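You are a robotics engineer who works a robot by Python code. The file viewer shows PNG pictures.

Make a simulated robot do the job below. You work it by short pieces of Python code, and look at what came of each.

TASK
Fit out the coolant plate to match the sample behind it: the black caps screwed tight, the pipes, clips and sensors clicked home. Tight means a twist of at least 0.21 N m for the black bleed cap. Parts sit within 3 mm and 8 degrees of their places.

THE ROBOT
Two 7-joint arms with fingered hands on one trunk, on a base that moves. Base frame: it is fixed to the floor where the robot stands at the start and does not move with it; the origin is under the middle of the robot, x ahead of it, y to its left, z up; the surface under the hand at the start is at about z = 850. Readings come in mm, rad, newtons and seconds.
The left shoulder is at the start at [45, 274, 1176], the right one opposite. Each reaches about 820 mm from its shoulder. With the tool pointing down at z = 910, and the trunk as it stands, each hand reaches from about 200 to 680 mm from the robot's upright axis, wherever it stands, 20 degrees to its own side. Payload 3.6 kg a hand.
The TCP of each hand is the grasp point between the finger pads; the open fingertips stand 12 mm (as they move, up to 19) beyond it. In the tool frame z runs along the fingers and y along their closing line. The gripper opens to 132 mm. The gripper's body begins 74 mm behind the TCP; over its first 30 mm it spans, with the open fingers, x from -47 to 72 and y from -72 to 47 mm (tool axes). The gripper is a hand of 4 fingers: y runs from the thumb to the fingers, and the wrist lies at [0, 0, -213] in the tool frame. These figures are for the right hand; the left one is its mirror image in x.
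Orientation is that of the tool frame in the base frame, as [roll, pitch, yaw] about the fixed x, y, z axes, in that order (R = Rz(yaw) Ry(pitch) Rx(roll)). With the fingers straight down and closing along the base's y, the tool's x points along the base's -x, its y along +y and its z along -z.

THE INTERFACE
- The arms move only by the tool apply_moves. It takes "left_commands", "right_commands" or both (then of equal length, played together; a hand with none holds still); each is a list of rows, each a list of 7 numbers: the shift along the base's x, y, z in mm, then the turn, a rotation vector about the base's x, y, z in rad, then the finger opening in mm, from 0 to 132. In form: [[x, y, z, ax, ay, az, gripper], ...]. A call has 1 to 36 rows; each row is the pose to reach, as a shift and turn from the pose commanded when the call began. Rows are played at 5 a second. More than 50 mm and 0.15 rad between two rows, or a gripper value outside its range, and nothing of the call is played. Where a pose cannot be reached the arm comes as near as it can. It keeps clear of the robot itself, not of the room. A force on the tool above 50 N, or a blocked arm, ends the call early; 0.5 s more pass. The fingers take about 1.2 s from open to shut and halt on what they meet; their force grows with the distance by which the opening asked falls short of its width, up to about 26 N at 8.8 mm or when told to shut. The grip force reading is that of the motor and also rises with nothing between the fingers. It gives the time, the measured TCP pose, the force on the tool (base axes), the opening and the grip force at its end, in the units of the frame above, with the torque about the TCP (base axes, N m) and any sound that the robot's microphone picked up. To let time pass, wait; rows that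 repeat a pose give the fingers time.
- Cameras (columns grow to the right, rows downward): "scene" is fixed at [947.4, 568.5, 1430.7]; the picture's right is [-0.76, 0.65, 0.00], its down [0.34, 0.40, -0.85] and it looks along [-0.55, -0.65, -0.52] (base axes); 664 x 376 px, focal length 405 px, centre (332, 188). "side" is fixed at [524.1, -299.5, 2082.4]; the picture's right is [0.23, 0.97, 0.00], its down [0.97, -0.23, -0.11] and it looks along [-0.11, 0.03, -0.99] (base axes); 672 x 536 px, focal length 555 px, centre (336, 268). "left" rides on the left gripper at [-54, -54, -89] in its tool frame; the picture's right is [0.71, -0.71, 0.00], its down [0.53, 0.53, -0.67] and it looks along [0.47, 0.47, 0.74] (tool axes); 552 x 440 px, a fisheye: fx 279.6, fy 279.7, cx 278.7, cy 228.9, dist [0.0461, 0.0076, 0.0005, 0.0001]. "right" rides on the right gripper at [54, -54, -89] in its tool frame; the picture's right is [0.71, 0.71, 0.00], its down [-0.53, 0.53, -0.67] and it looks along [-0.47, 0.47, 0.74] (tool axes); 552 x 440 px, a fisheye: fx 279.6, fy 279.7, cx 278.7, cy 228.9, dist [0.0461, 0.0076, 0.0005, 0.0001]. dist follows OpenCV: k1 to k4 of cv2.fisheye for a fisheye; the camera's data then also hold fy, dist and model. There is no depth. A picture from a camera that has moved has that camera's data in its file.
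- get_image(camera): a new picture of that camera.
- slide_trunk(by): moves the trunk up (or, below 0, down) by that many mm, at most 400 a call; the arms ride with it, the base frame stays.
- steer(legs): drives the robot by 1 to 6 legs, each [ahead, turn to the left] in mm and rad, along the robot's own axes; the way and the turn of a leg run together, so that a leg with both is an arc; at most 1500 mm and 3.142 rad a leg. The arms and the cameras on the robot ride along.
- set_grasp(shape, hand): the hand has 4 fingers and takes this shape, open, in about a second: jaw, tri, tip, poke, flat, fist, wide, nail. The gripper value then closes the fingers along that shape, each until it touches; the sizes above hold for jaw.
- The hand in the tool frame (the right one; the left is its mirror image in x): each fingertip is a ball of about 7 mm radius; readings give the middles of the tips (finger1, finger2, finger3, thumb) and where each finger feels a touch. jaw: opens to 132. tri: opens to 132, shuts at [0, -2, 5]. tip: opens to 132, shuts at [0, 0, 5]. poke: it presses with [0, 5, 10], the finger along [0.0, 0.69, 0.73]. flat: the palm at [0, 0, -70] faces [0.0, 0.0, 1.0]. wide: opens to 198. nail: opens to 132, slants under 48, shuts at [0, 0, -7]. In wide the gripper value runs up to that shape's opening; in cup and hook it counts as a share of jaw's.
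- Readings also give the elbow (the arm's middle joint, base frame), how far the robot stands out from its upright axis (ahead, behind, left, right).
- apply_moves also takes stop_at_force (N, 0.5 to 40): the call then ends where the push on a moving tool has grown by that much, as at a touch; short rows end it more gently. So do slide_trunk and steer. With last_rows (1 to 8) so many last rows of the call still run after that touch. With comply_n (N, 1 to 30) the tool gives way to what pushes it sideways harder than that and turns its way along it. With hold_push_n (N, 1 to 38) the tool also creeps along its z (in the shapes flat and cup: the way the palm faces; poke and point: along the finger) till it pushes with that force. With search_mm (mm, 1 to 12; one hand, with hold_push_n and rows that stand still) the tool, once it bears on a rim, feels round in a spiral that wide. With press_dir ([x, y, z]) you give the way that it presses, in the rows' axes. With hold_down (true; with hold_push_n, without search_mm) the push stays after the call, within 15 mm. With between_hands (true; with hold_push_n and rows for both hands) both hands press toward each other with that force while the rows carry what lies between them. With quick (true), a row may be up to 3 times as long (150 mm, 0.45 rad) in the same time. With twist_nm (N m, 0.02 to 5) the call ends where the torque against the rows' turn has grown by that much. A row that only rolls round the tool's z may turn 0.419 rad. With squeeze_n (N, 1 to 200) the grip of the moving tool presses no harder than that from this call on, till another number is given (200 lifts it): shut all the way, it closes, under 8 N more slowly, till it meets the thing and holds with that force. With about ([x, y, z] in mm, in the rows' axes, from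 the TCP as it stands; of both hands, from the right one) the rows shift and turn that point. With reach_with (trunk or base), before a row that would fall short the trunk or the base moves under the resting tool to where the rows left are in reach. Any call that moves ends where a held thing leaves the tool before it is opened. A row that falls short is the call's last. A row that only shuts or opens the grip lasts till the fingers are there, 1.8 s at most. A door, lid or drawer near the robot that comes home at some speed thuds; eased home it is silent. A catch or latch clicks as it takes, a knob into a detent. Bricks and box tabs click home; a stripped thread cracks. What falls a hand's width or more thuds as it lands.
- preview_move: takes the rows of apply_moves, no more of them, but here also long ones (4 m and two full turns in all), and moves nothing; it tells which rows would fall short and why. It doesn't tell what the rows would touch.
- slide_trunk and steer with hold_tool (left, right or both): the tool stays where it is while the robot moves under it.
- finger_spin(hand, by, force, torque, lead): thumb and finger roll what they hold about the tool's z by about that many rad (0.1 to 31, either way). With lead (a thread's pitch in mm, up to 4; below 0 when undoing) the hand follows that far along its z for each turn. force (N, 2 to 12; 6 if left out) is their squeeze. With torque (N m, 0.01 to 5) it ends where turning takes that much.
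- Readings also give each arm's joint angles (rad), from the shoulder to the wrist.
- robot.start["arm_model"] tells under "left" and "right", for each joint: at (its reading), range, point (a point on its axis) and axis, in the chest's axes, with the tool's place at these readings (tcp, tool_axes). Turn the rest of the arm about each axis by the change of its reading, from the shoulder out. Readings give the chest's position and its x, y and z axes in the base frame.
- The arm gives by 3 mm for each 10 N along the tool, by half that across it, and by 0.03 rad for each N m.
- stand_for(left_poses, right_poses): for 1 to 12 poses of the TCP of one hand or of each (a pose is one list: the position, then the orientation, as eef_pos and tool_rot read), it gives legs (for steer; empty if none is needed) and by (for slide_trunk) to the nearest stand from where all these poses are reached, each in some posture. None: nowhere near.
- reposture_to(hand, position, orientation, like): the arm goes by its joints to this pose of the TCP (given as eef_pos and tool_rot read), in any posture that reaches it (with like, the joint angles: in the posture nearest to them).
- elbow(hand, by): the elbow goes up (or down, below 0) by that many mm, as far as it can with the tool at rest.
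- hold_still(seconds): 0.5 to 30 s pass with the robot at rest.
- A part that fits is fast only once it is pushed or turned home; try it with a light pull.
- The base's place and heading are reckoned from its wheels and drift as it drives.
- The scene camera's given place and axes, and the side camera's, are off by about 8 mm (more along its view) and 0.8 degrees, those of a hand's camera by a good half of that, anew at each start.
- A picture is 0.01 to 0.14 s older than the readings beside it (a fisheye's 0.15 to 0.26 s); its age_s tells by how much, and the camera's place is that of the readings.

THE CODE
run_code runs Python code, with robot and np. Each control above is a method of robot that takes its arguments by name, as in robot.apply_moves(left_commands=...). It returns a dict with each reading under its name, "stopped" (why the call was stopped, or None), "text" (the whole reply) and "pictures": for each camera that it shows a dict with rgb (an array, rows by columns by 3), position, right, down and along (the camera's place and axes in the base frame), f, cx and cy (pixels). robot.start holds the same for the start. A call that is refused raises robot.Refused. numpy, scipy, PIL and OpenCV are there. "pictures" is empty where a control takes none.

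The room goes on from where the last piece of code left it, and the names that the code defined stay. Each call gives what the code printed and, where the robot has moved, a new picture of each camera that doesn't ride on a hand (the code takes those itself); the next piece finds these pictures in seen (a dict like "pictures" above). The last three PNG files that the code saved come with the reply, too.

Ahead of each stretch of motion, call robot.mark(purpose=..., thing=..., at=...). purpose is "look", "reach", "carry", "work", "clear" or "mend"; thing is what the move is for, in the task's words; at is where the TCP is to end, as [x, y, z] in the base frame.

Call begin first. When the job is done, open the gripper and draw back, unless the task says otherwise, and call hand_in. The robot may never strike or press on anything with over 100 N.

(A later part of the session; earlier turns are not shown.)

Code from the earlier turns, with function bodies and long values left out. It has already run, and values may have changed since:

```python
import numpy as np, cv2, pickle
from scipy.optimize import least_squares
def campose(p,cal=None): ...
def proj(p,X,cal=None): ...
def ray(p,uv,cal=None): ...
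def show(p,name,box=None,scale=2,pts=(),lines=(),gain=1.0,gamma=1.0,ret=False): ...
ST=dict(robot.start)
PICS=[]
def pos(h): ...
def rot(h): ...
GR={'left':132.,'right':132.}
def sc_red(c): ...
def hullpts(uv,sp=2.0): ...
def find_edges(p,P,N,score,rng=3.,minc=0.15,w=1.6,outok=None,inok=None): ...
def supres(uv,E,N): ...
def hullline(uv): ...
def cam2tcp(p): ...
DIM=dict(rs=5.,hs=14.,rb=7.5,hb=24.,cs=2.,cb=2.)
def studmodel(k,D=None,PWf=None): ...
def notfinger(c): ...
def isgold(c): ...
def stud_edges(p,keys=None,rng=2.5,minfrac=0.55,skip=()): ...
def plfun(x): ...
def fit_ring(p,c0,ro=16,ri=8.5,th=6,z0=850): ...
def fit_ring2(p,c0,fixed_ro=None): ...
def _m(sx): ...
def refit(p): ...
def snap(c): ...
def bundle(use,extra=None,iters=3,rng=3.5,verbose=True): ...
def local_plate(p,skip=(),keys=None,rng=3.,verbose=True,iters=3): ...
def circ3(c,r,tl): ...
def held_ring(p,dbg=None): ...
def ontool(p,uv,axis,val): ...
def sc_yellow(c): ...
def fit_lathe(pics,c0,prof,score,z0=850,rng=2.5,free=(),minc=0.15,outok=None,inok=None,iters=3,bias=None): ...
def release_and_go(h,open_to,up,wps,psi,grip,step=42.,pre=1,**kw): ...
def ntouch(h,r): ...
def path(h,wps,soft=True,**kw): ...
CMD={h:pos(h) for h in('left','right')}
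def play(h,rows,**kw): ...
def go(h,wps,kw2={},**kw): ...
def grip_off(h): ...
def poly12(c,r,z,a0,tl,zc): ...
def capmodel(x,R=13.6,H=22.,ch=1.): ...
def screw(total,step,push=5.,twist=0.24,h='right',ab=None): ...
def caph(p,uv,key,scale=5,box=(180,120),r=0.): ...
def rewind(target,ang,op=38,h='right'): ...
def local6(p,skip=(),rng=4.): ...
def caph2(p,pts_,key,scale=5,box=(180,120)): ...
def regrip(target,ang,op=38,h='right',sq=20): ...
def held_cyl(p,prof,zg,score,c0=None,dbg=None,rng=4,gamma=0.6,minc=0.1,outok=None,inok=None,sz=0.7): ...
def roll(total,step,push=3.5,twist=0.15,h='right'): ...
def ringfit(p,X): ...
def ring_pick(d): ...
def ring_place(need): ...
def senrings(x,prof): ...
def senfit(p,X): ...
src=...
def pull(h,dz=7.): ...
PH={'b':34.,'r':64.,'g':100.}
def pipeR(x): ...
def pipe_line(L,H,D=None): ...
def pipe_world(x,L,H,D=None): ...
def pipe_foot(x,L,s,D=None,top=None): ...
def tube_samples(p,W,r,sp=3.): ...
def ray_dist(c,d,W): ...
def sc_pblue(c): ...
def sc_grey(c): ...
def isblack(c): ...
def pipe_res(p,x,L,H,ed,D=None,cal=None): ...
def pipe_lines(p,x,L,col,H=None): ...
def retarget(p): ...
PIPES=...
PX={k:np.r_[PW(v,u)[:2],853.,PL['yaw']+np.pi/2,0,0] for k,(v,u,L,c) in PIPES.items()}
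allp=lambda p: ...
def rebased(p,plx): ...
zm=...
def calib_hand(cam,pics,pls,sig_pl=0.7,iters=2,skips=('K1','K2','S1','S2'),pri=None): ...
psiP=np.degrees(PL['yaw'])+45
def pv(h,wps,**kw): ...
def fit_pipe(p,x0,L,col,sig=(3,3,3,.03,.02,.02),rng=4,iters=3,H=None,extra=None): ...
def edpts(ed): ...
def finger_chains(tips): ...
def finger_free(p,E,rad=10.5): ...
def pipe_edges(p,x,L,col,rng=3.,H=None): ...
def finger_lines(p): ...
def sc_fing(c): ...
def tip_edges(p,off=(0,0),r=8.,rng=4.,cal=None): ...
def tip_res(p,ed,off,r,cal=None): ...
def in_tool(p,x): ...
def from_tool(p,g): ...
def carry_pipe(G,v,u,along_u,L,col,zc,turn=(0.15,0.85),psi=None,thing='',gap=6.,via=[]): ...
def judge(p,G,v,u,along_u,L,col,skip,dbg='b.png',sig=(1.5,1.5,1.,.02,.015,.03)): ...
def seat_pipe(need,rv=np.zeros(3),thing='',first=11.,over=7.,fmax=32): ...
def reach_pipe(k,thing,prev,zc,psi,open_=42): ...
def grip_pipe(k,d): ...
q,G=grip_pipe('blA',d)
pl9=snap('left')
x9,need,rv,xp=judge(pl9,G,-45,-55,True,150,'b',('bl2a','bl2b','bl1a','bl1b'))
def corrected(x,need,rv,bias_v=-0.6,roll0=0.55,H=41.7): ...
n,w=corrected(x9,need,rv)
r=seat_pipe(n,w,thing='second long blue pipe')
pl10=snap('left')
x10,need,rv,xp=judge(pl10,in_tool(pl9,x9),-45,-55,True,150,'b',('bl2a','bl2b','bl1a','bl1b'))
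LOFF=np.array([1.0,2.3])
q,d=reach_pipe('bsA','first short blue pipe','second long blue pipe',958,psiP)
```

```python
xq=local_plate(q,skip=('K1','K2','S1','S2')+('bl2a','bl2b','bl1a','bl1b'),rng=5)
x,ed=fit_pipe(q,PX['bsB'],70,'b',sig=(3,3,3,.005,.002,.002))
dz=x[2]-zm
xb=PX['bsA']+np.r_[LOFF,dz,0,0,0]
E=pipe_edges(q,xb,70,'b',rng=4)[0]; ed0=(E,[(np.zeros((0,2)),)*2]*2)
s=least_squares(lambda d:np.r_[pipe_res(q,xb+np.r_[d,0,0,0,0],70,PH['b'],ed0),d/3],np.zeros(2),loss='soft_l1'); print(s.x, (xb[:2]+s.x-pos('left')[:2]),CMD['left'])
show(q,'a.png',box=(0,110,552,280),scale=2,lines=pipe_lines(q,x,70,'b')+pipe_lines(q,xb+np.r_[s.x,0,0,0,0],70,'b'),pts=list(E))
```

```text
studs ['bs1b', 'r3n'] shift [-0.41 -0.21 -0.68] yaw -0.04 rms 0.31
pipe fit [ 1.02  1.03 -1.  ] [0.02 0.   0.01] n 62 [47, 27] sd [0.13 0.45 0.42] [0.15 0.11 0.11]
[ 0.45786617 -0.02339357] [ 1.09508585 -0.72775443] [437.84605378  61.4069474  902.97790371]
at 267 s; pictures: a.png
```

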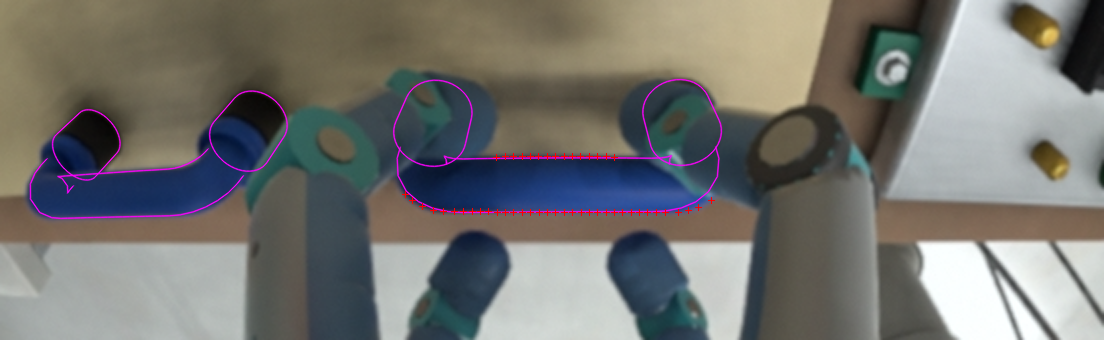

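```python
def finger_free(p,E,rad=11.0):
    if len(E)==0 or 'tips' not in p: return np.ones(len(E),bool)
    c,d=ray(p,E); c=p['T'].T@(c-p['tcp']); d=d@p['T']; ok=np.ones(len(E),bool)
    for W in finger_chains(p['tips']):
        W=W.copy(); e=np.r_[W[0,:2]/np.hypot(*W[0,:2]),0]; W[0]+=e*2.9+[0,0,0.5]; W[1]+=e*1.5
        ok&=ray_dist(c,d,W[:2])[0]>9.8
        ok&=ray_dist(c,d,W[1:])[0]>rad
    return ok&(E[:,1]<(325 if p['cam']=='left' else 385))
q,G=grip_pipe('bsA',np.array([0.8,-0.5,-3.2]))
r=carry_pipe(G,45,-110,True,70,'b',975,thing='first short blue pipe')
pl11=snap('left')
DONE=('bl2a','bl2b','bl1a','bl1b')
x11,need,rv,xp=judge(pl11,G,45,-110,True,70,'b',DONE+('bs2a','bs2b'))
```

```text
left pos [436.9  61.3 900.1] psi 22.95 tilt [-0.39 -0.26] F [-0.9, 0.6, 0.5] M [-0.03, 0.01, 0.06] w 19.4 gf 21.4 | stopped: None | left_touch: [[-12.0, 2.9, 6.8], [-3.0, 12.8, 5.7], [12.1, -1.0, 6.2], [2.1, -10.6, 5.5]] ; left joints allow a turn about the tool's z of: [3.491, -2.443]
[[-13.6, 0.2, 4.2], [-0.3, 14.9, 3.5], [14.3, -0.7, 4.1], [0.1, -14.2, 4.1]]
pipe fit [-0.13 -0.14 -0.64] [-0.21  0.01  0.07] n 8 [16, 31] sd [0.18 0.18 0.4 ] [0.25 0.28 0.27]
in tool [-1.18 -0.55 43.46]
left pos [ 414.9 -351.6  929.2] psi 22.95 tilt [0.49 0.17] F [0.6, -0.2, 0.0] M [0.01, -0.01, 0.03] w 18.7 gf 19.5 | stopped: None | left_touch: [[-11.6, 2.6, 7.8], [-2.8, 12.2, 8.3], [12.0, -3.0, 11.5], [2.5, -11.0, 7.3]] ; left joints allow a turn about the tool's z of: [3.491, -2.443]
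studs ['bs1a', 'bs1b', 'gb', 'r1f', 'r2f', 'r3n'] shift [0.84 0.83 0.06] yaw 0.12 rms 0.38
pipe fit [ 2.19  2.9  -0.4 ] [ 2.67 -1.68 -0.51] n 9 [26, 43] sd [0.25 0.17 0.57] [0.69 1.43 0.48]
feet need [[-2.16, -3.19, -20.69], [-5.12, -2.12, -17.76]] turn deg [-2.22  0.91 -2.58] roll -1.08
at 272 s; pictures: scene, side, a.png, b.png
```

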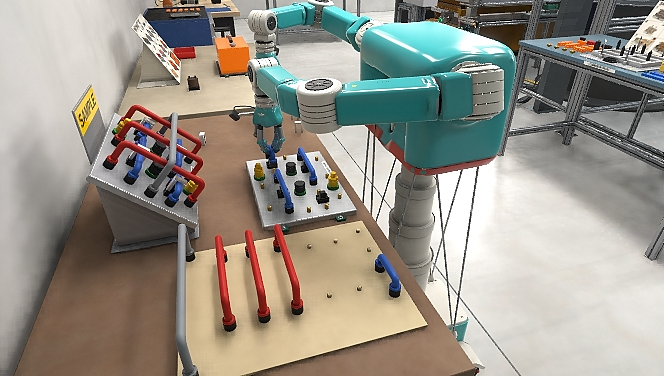

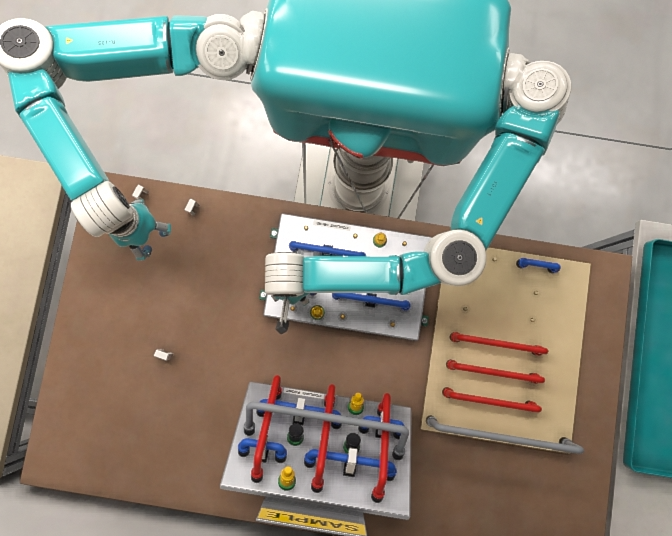

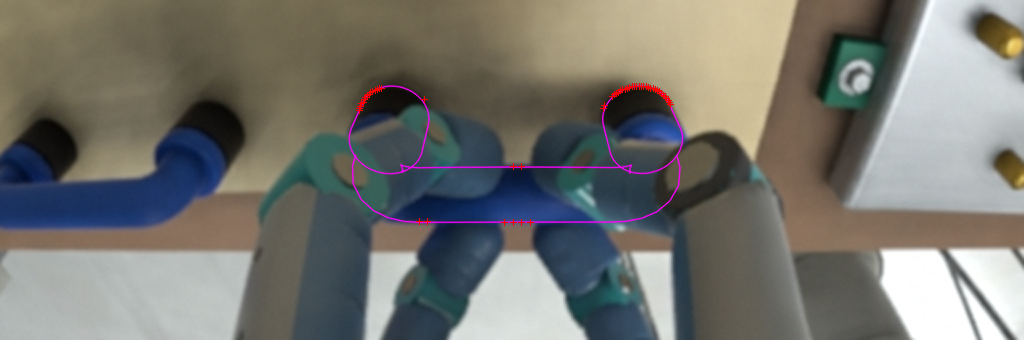

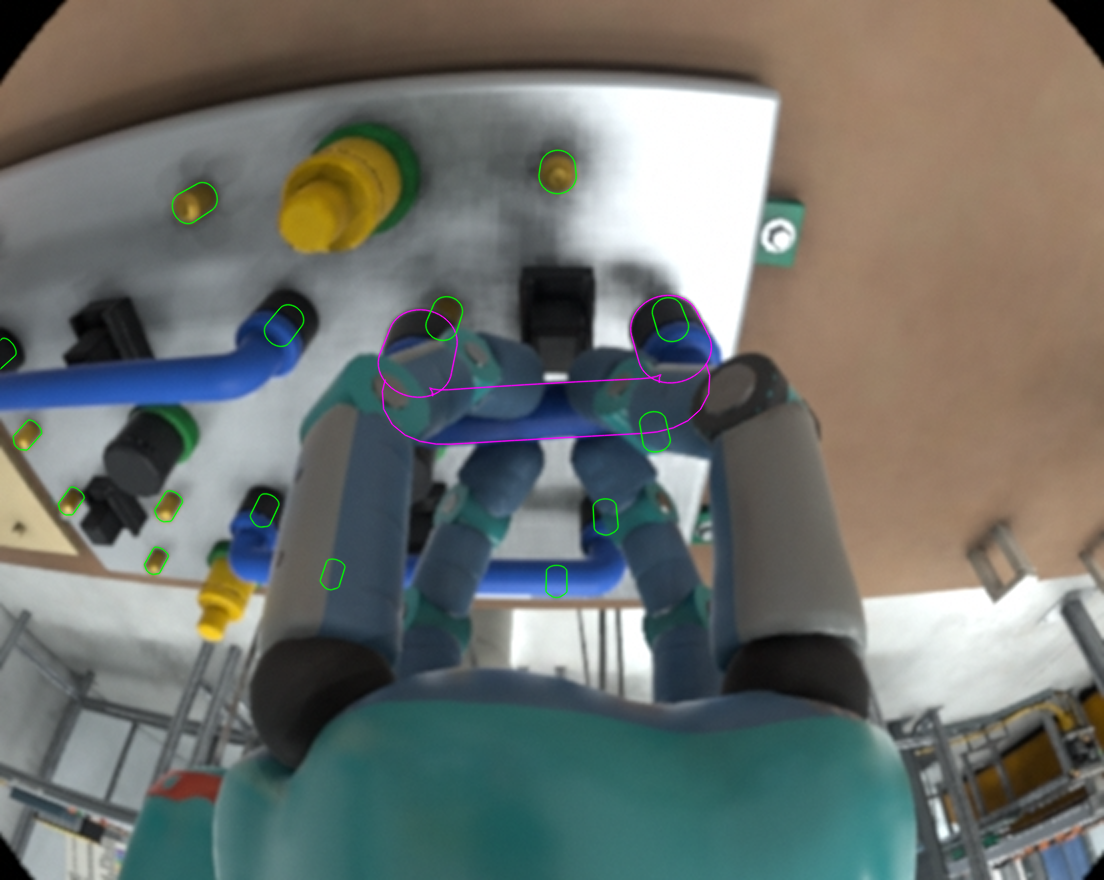

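```python
print(ST['left_fingertips'])
pl11b=snap('left')
x0=from_tool(pl11b,G)
for dz,pt in ((-3,-0.08),(-4,-0.12),(-2,-0.04)):
    xx=x11.copy(); xx[2]=x0[2]+dz; xx[4]=pt
    x,ed=fit_pipe(pl11b,xx,70,'b',sig=(4,4,4,.06,.15,.08),iters=4); print((x-x0)[:3].round(2),np.degrees(x-x0)[3:].round(2))
show(pl11b,'a.png',box=(170,130,390,250),scale=5,gamma=0.6,lines=pipe_lines(pl11b,x,70,'b'),pts=edpts(ed))
show(pl11b,'b.png',box=(170,130,390,250),scale=5,gamma=0.6)
sc=retarget(snap('scene')); sd=retarget(snap('side'))
show(sc,'c.png',box=(235,135,305,195),scale=14,lines=pipe_lines(sc,x,70,'b'))
```

```text
[[-13.6, 0.2, 4.2], [-0.3, 14.9, 3.5], [14.3, -0.7, 4.1], [0.2, -12.9, 3.5]]
pipe fit [-0.23 -0.36  2.27] [-1.82 -1.75  0.12] n 10 [26, 44] sd [0.24 0.19 0.56] [0.85 1.67 0.49]
[ 1.96  2.54 -0.73] [ 0.85 -5.62 -0.39]
pipe fit [-0.26 -0.21  3.08] [-1.17  1.93 -0.16] n 9 [26, 44] sd [0.22 0.23 0.58] [0.75 1.58 0.55]
[ 1.93  2.69 -0.92] [ 1.5  -4.23 -0.66]
pipe fit [-0.22 -0.23  1.19] [-1.31 -2.97 -0.13] n 8 [26, 44] sd [0.25 0.19 0.59] [0.86 1.72 0.53]
[ 1.97  2.67 -0.81] [ 1.36 -4.54 -0.64]
at 272 s; pictures: a.png, b.png, c.png
```

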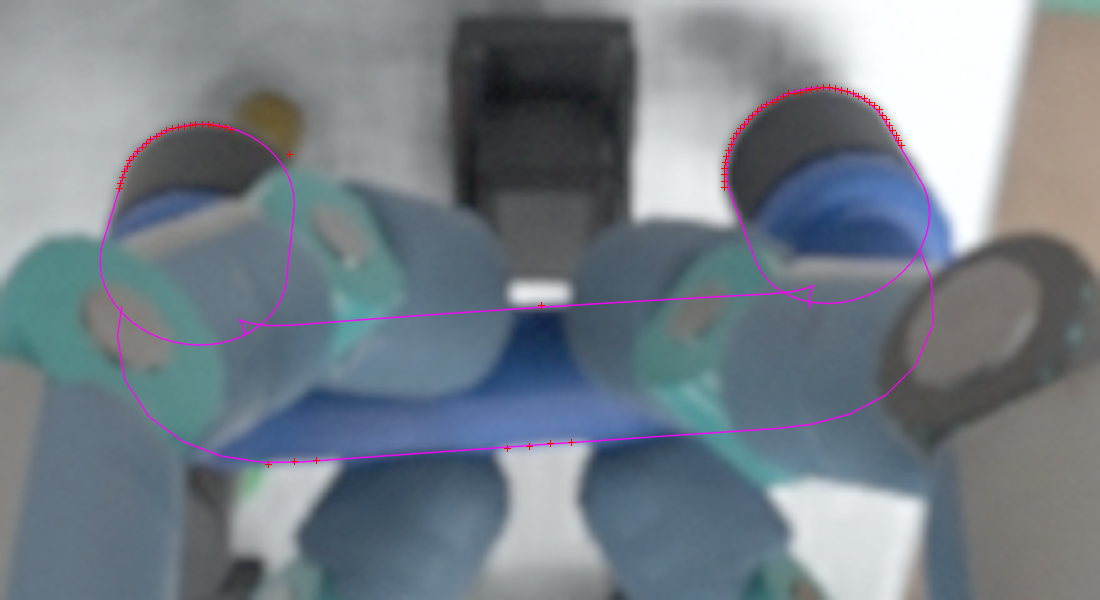

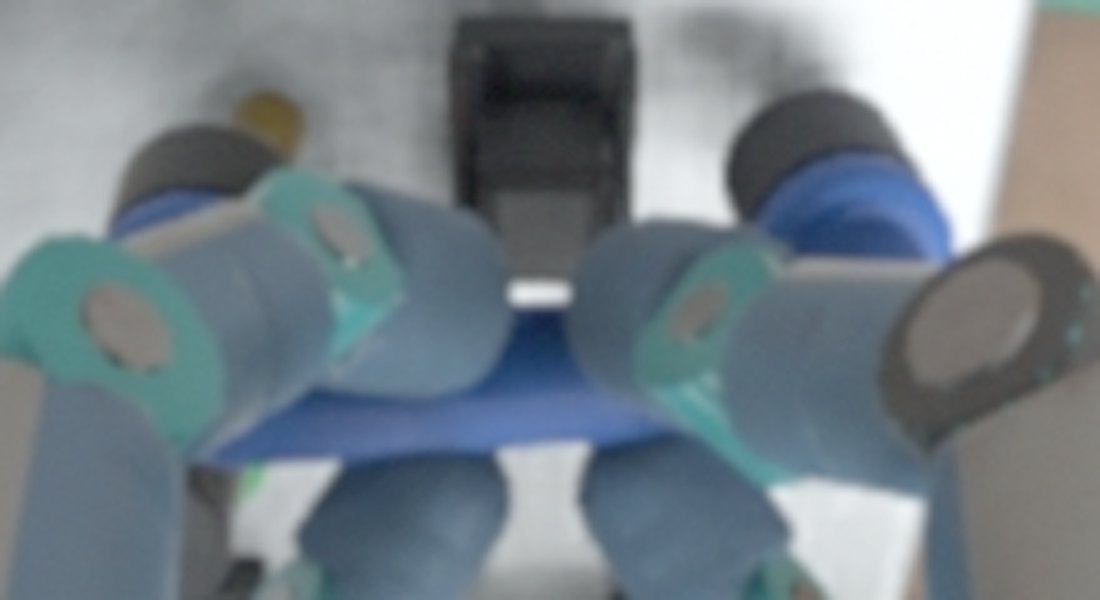

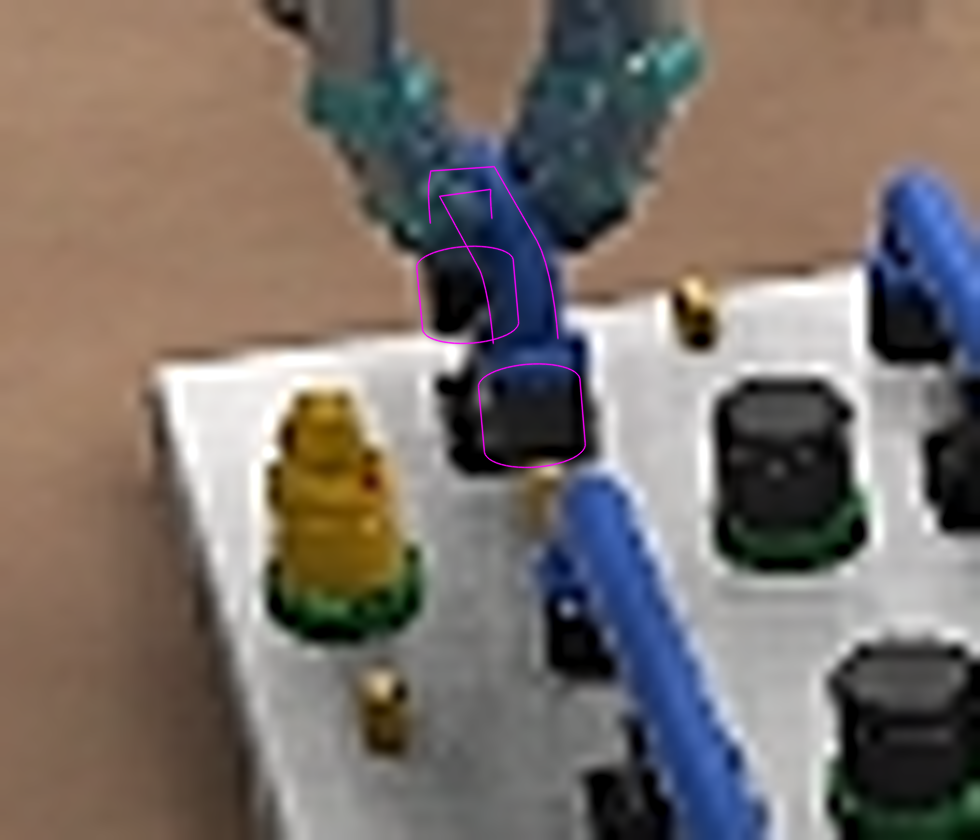

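```python
cd=np.array([-1,-1,0])/np.sqrt(2)
def barlat(p,x,col): return (p['T'].T@(x[:3]+pipeR(x)@[0,0,PH[col]]-p['tcp']))@cd
xg=from_tool(q,G); lat0=barlat(q,xg,'b'); print(lat0,barlat(pl11b,x,'b'))
x11,ed=fit_pipe(pl11b,x,70,'b',sig=(4,4,4,.06,.15,.08),iters=3,extra=lambda x:[(barlat(pl11b,x,'b')-lat0+0.2)/0.15,(x[3]-x0[3])/0.012])
print((x11-x0)[:3].round(2),np.degrees(x11-x0)[3:].round(2),np.degrees(x11[3:]))
f=plfun(xp); e=[f(45,-110+s*35)-(x11[:3]+pipeR(x11)@[s*35,0,0]) for s in (1,-1)]; print(np.round(e,2))
a=pipeR(x11)[:,0]; b=(f(45,-75)-f(45,-145))/70; rv=np.cross(a,b); need=0.5*(e[0]+e[1]); print(np.degrees(rv))
show(pl11b,'a.png',box=(170,130,390,250),scale=5,gamma=0.6,lines=pipe_lines(pl11b,x11,70,'b'),pts=edpts(ed))
PICS.append(pl11b)
n,w=corrected(x11,need,rv,bias_v=-0.3,roll0=0.)
```

```text
1.0993345769310459 1.5687876353502448
pipe fit [-0.3  -0.05 -0.8 ] [-0.6  -1.08 -0.51] n 8 [25, 44] sd [0.15 0.2  0.26] [0.66 1.35 0.29]
[ 1.67  2.62 -1.6 ] [ 0.75 -5.62 -1.15] [68.42648482 -6.33654252 -1.72623321]
[[ -2.67  -2.33 -21.89]
 [ -3.58  -2.42 -14.16]]
[-5.85322368  2.39334756 -0.66175643]
shift [  0.27   1.64 -17.55] turn [-5.22  3.99 -0.47]
at 272 s; pictures: a.png
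```

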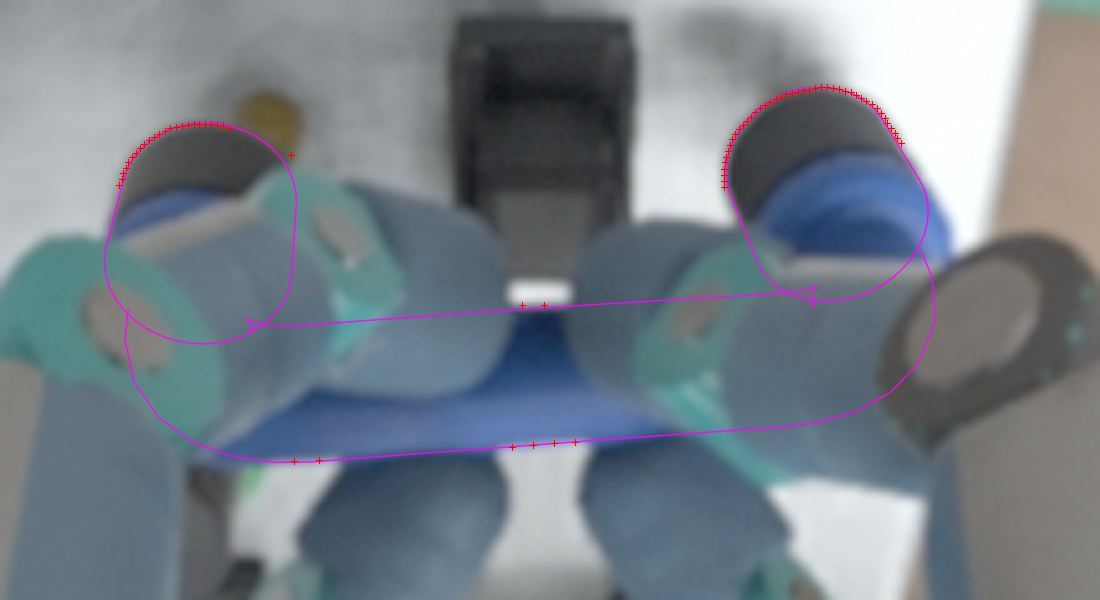

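```python
robot.mark(purpose='work',thing='first short blue pipe',at=[*(pos('left')[:2]+n[:2]),pos('left')[2]+n[2]])
z_home=pos('left')[2]+n[2]
r=play('left',[[n[0],n[1],-z,*w,12] for z in (0,3,6,8.5,11)],stop_at_force=7,check=False)
pl12=snap('left'); show(pl12,'a.png',box=(170,130,390,250),scale=5,gamma=0.6)
x12,need,rv,xp=judge(pl12,in_tool(pl11b,x11),45,-110,True,70,'b',DONE+('bs2a','bs2b'),sig=(2,2,1.5,.02,.05,.03))
```

```text
left pos [ 414.5 -349.   917.3] psi 22.25 tilt [-3.66 -5.11] F [1.1, 0.2, -0.6] M [-0.01, -0.03, -0.04] w 18.6 gf 18.1 | stopped: None | left_touch: [[-11.8, 3.1, 8.1], [-2.9, 12.5, 8.7], [12.4, -4.0, 10.7], [1.5, -11.2, 7.2]] ; left joints allow a turn about the tool's z of: [3.491, -2.443]
studs ['bs1a', 'bs1b', 'r1f', 'r2f', 'r3n'] shift [ 0.92  2.3  -1.43] yaw 0.02 rms 0.38
pipe fit [0.38 0.14 0.03] [-0.18 -0.59 -0.43] n 9 [28, 42] sd [0.23 0.15 0.45] [0.62 1.2  0.47]
feet need [[-0.13, 0.62, -7.74], [0.12, 0.51, -7.17]] turn deg [-0.43  0.18  0.22] roll -0.31
at 274 s; pictures: scene, side, a.png, b.png
```

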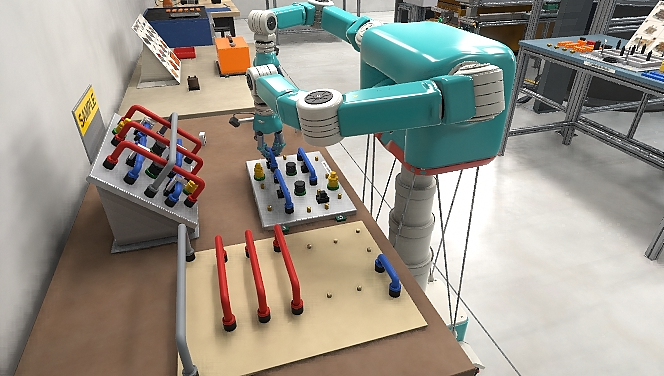

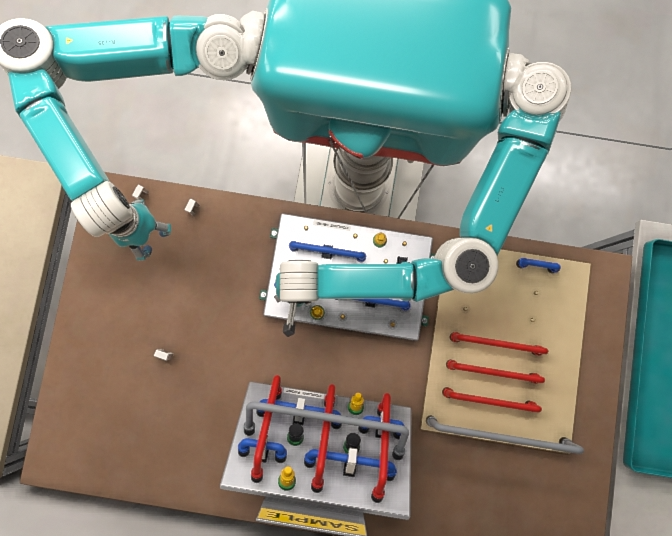

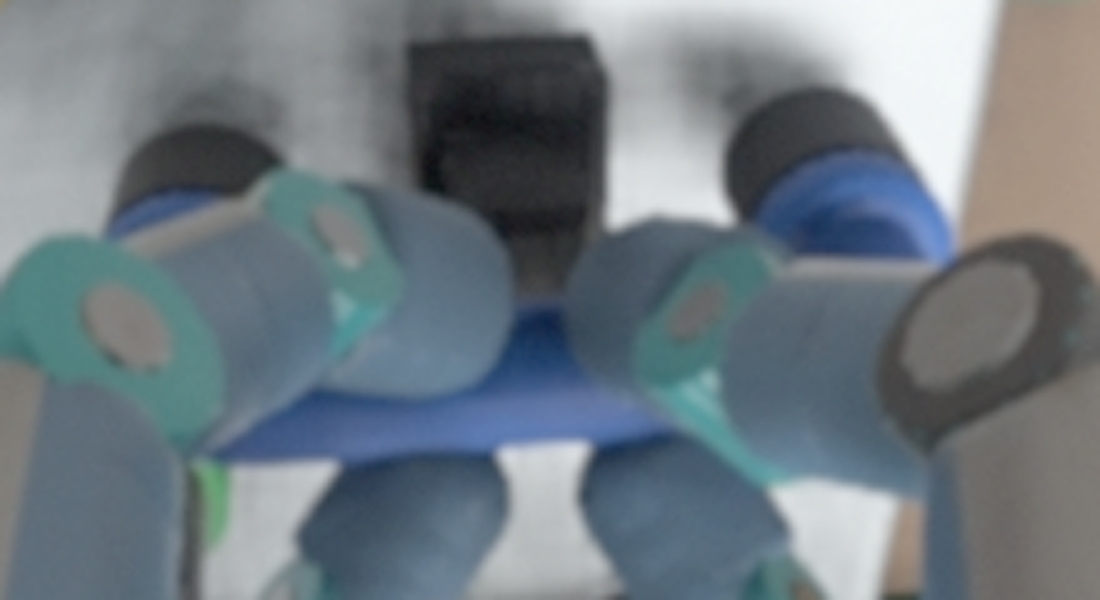

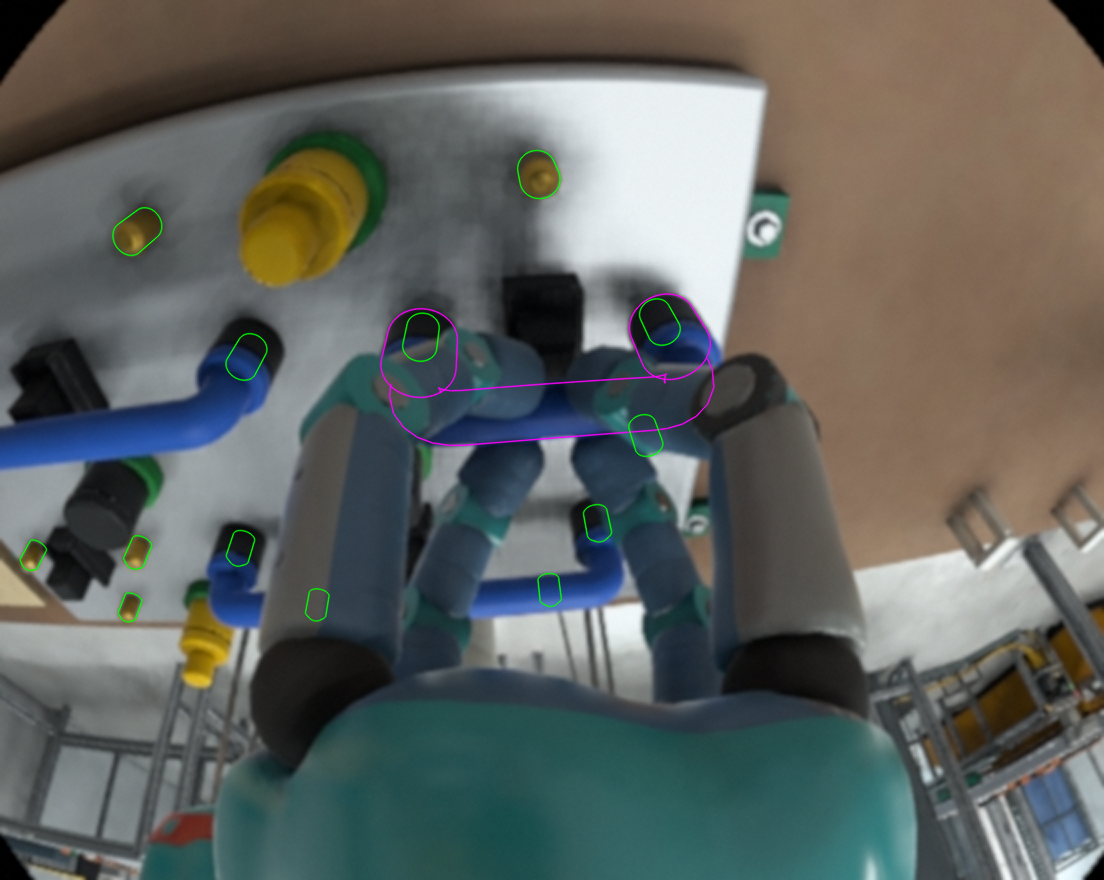

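```python
dz=CMD['left'][2]-903.5
r=play('left',[[0,0,-z,0,0,0,12] for z in np.linspace(0,dz,8)[1:]],stop_at_force=32,check=False)
pl13=snap('left'); x13,need,rv,xp=judge(pl13,in_tool(pl12,x12),45,-110,True,70,'b',DONE+('bs2a','bs2b'),sig=(2,2,1.5,.02,.05,.03))
if 'snap' in str(r.get('heard')):
    F,rise=pull('left',ST['left_contact_force'][2]*0.33+4.5)
```

```text
left pos [ 414.7 -349.3  910.3] psi 22.31 tilt [-3.46 -5.28] F [3.0, 2.3, 15.6] M [0.06, -0.08, -0.03] w 18.1 gf 18.2 | stopped: None | left_touch: [[-12.2, 2.8, 7.8], [-2.4, 12.3, 6.8], [12.2, -3.5, 11.1], [2.3, -11.2, 6.6]] ; left joints allow a turn about the tool's z of: [3.491, -2.443] ; heard: snap
studs ['bs1a', 'bs1b', 'r1f', 'r2f', 'r3n'] shift [ 0.84  1.67 -0.64] yaw 0.08 rms 0.41
pipe fit [0.31 0.23 0.17] [-0.32 -1.2  -0.1 ] n 7 [29, 41] sd [0.22 0.16 0.46] [0.65 1.27 0.51]
feet need [[-0.92, 0.28, -0.81], [-0.33, 0.01, 1.12]] turn deg [-1.46  0.6   0.53] roll -0.65
left pos [ 414.8 -349.4  910.7] psi 22.30 tilt [-3.59 -4.96] F [1.9, 1.4, -4.9] M [0.01, -0.08, -0.04] w 17.2 gf 16.3 | stopped: None | left_touch: [[-11.5, 3.4, 7.4], [-3.2, 11.2, 7.2], [11.0, -2.9, 11.6], [2.4, -11.1, 7.7]] ; left joints allow a turn about the tool's z of: [3.491, -2.443]
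pull -4.9 rose 0.4
at 277 s; pictures: scene, side, b.png
```

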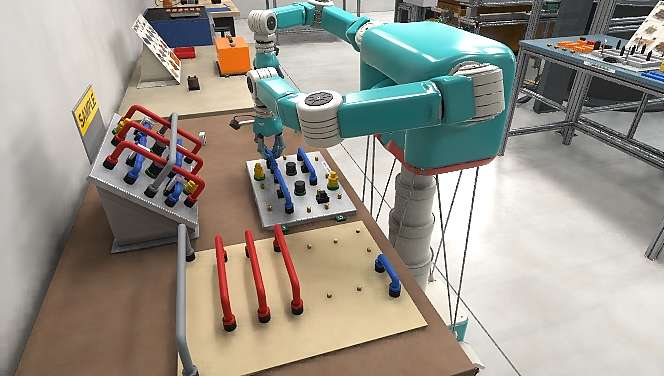

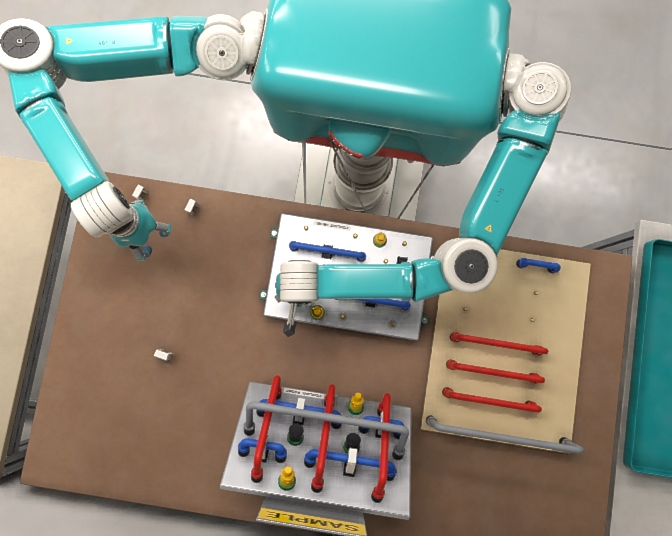

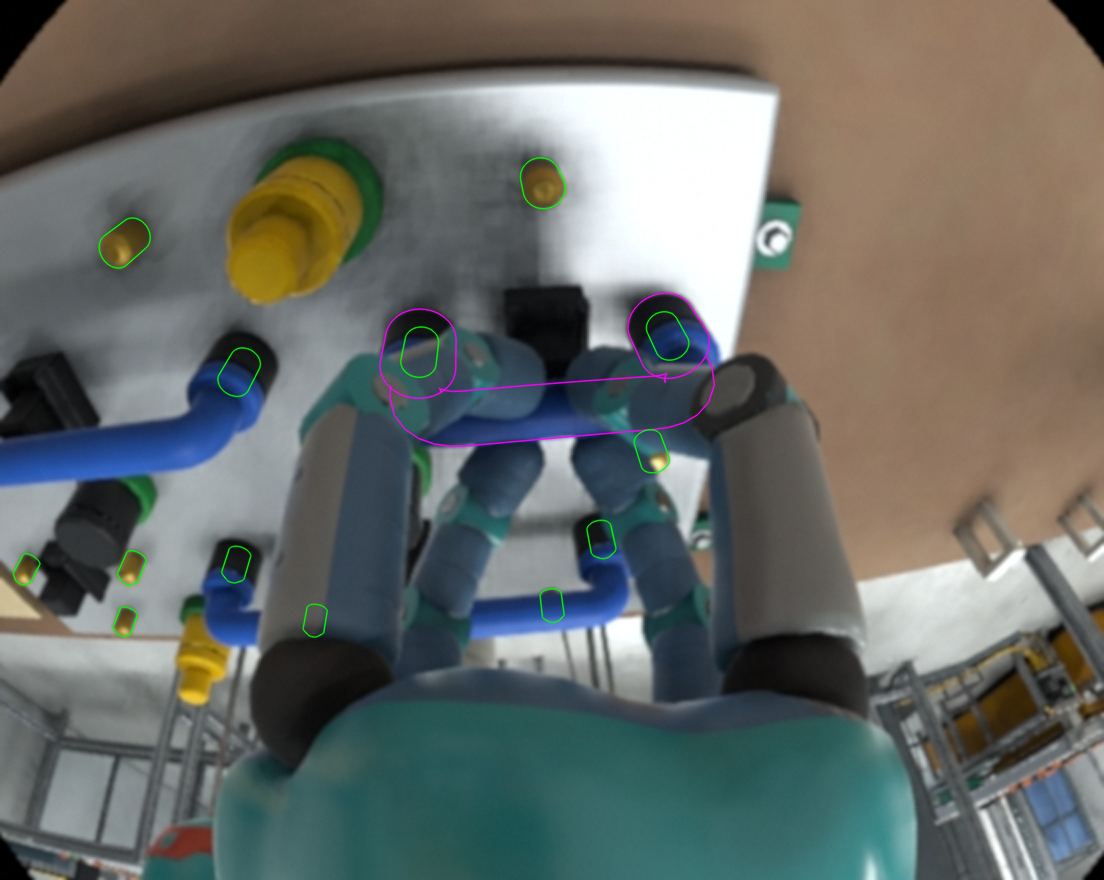

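```python
src=src.replace("u=0.5*t*(1-t)**2+(3*t*t-2*t**3) if ease else t","u=EASE[0]*t*(1-t)**2+(3*t*t-2*t**3) if ease else t"); EASE=[0.5]; exec(src)
def reach_pipe(k,thing,prev,zc,psi,open_=42,rel=True):
    if rel:
        robot.mark(purpose='clear',thing=prev,at=list(np.r_[pos('left')[:2],zc]))
        play('left',[[0,0,0,0,0,0,40]],check=False)
    X=PX[k][:2]+LOFF; z=zm+PH[PIPES[k][3]]+3.5; L,col=PIPES[k][2:]
    robot.mark(purpose='reach',thing=thing,at=[*X,z]); p=pos('left')
    go('left',[[p[0],p[1],zc],[*X,zc],[*X,z+3]],psi=psi,grip=open_,turn=(0.15,0.8),gspan=(0.2,0.5),step=45,astep=0.145)
    q=snap('left'); xb=PX[k]+np.r_[LOFF,-0.8,0,0,0]
    E=pipe_edges(q,xb,L,col,rng=5)[0]; ed0=(E,[(np.zeros((0,2)),)*2]*2)
    s=least_squares(lambda d:np.r_[pipe_res(q,xb+np.r_[d,0,0,0,0],L,PH[col],ed0),d/1.],np.zeros(2),loss='soft_l1')
    show(q,'c.png',scale=2,lines=pipe_lines(q,xb+np.r_[s.x,0,0,0,0],L,col),pts=list(E))
    d=np.r_[xb[:2]+s.x,z]-pos('left'); d[2]=z-0.5*(pos('left')[2]+CMD['left'][2]); print('bar fit',s.x.round(2),len(E),'to grasp',d.round(2)); return q,d
_carry=carry_pipe
def carry_pipe(*a,**k):
    EASE[0]=0.
    try: return _carry(*a,**k)
    finally: EASE[0]=0.5
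LOFF=np.array([1.0,1.6])
q,d=reach_pipe('bsB','second short blue pipe','first short blue pipe',962,psiP)
assert np.linalg.norm(d[:2])<4
q,G=grip_pipe('bsB',d)
r=carry_pipe(G,-45,110,True,70,'b',958,thing='second short blue pipe')
pl14=snap('left'); DONE+=('bs2a','bs2b')
x14,need,rv,xp=judge(pl14,G,-45,110,True,70,'b',DONE+('bs1a','bs1b'))
```

```text
left pos [ 414.6 -349.1  910.8] psi 22.43 tilt [-3.78 -5.24] F [0.5, 0.3, 0.6] M [0.0, 0.0, 0.0] w 41.8 gf 0.0 | stopped: None | left joints allow a turn about the tool's z of: [3.491, -2.443]
left pos [486.7 179.9 902.5] psi 22.55 tilt [0.09 0.08] F [0.3, 0.4, -0.1] M [0.0, -0.02, 0.0] w 42.5 gf 0.2 | stopped: None | left joints allow a turn about the tool's z of: [2.967, -2.967]
bar fit [-1.41  0.92] 54 to grasp [-0.58  2.08 -4.25]
left pos [486.4 181.6 896.9] psi 22.55 tilt [0.09 0.08] F [0.3, -1.5, 0.1] M [0.0, 0.01, 0.02] w 24.1 gf 26.1 | stopped: None | left_touch: [[-13.3, 2.0, 3.1], [-2.2, 12.8, 3.0], [13.0, -2.2, 2.4], [2.3, -12.3, 2.8]] ; left joints allow a turn about the tool's z of: [2.967, -2.967]
[[-13.3, 0.5, 3.2], [-0.2, 15.5, 3.2], [15.2, 0.2, 3.1], [-0.3, -14.1, 2.7]]
pipe fit [-0.4   0.38  1.25] [-0.16 -0.04  0.04] n 10 [14, 7] sd [0.23 0.32 0.51] [0.27 0.28 0.28]
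in tool [-0.54 -0.46 38.38]
left pos [ 413.2 -113.8  924.5] psi 22.55 tilt [0.05 0.18] F [-0.5, -1.0, -1.0] M [-0.02, 0.01, 0.0] w 23.6 gf 26.4 | stopped: None | left_touch: [[-12.5, 1.3, 2.7], [-2.2, 11.9, 1.7], [12.0, -1.8, 3.0], [2.0, -12.2, 3.9]] ; left joints allow a turn about the tool's z of: [3.84, -2.094]
studs ['gb', 'r1n', 'r2n'] shift [0.03 1.38 1.7 ] yaw -0.05 rms 0.33
pipe fit [-0.25  0.16  0.96] [-0.42 -0.04  1.06] n 10 [14, 0] sd [0.51 0.63 1.07] [0.69 0.75 0.93]
feet need [[0.71, 0.81, -19.41], [1.23, 0.59, -19.21]] turn deg [-0.15  0.06  0.47] roll 1.18
at 288 s; pictures: scene, side, c.png, a.png, b.png
```

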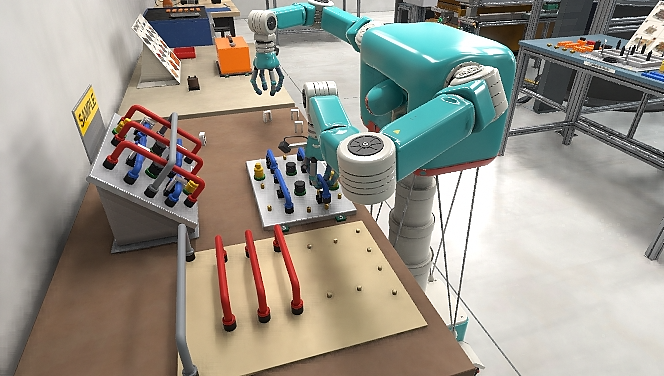

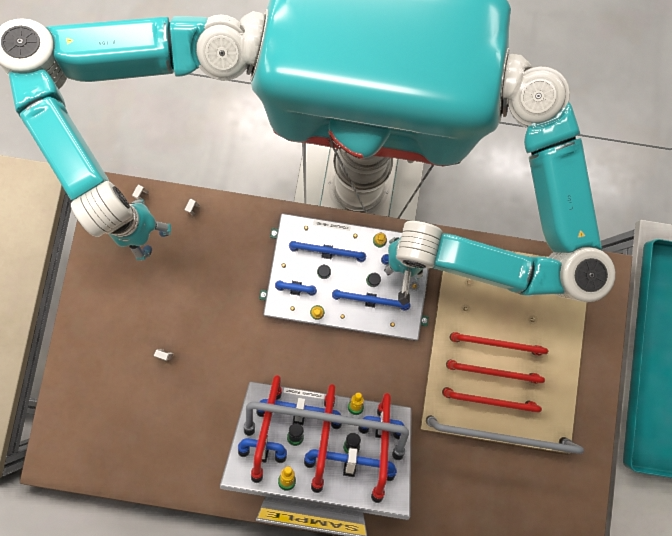

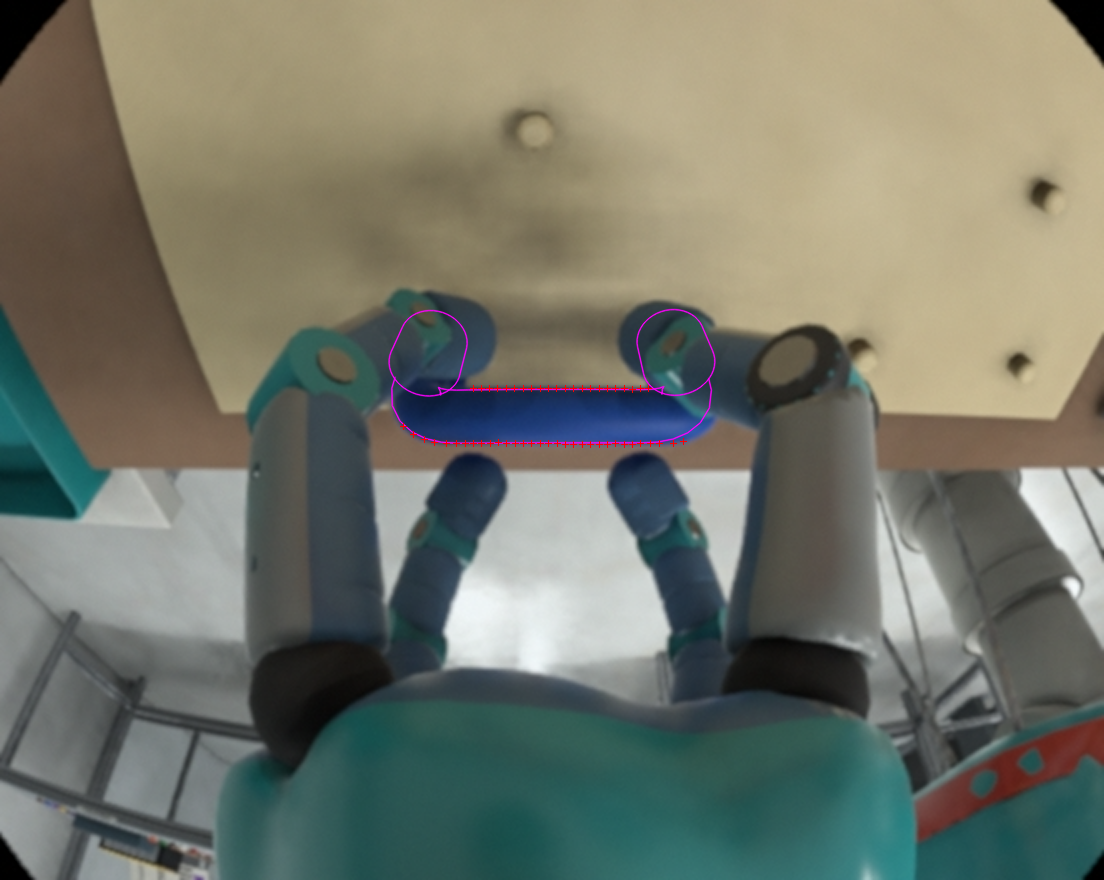

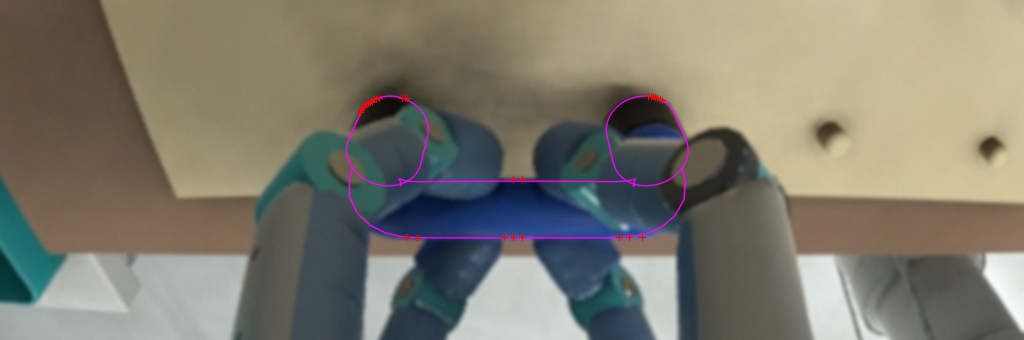

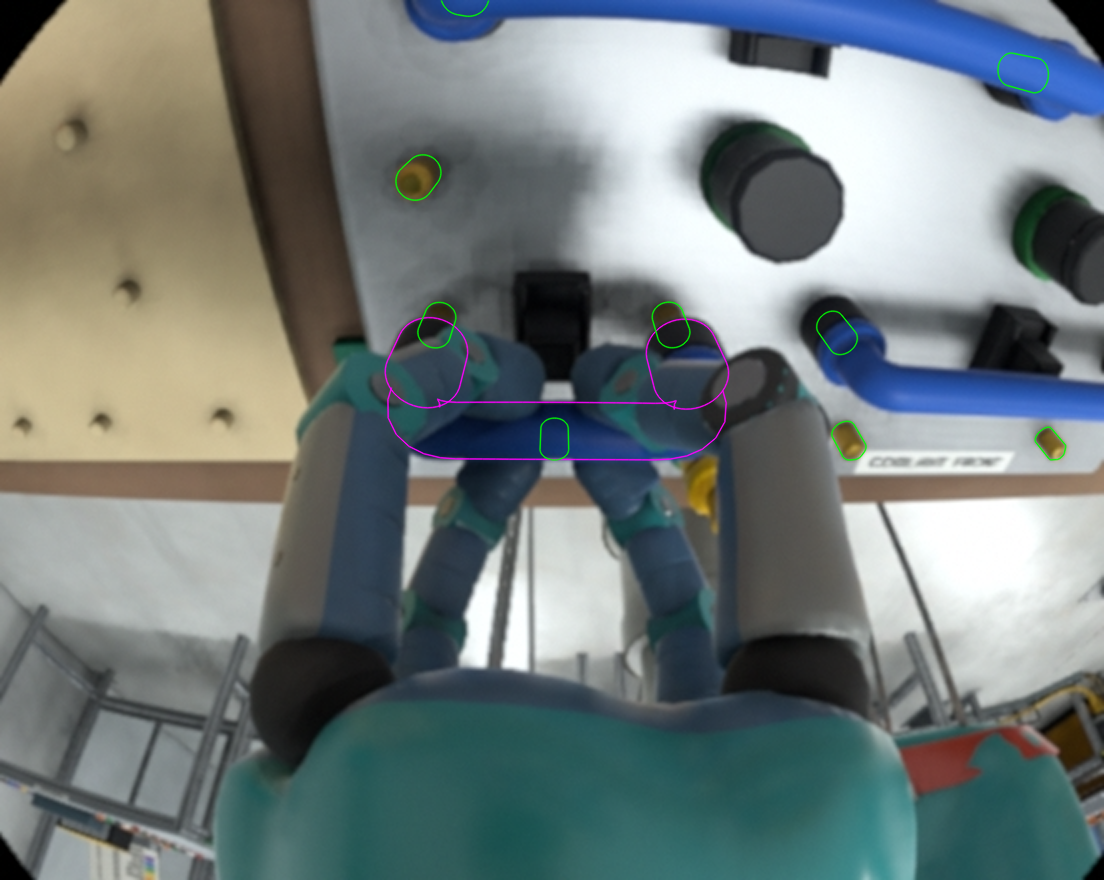

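```python
f=plfun(xp)
show(pl14,'a.png',box=(170,130,390,250),scale=5,gamma=0.55,lines=pipe_lines(pl14,x14,70,'b')+[(hullline(proj(pl14,studmodel(k,DIM,f))),(0,255,0)) for k in ('bs1a','bs1b')])
show(pl14,'b.png',box=(170,130,390,250),scale=5,gamma=0.55)
```

```text
at 288 s; pictures: a.png, b.png
```

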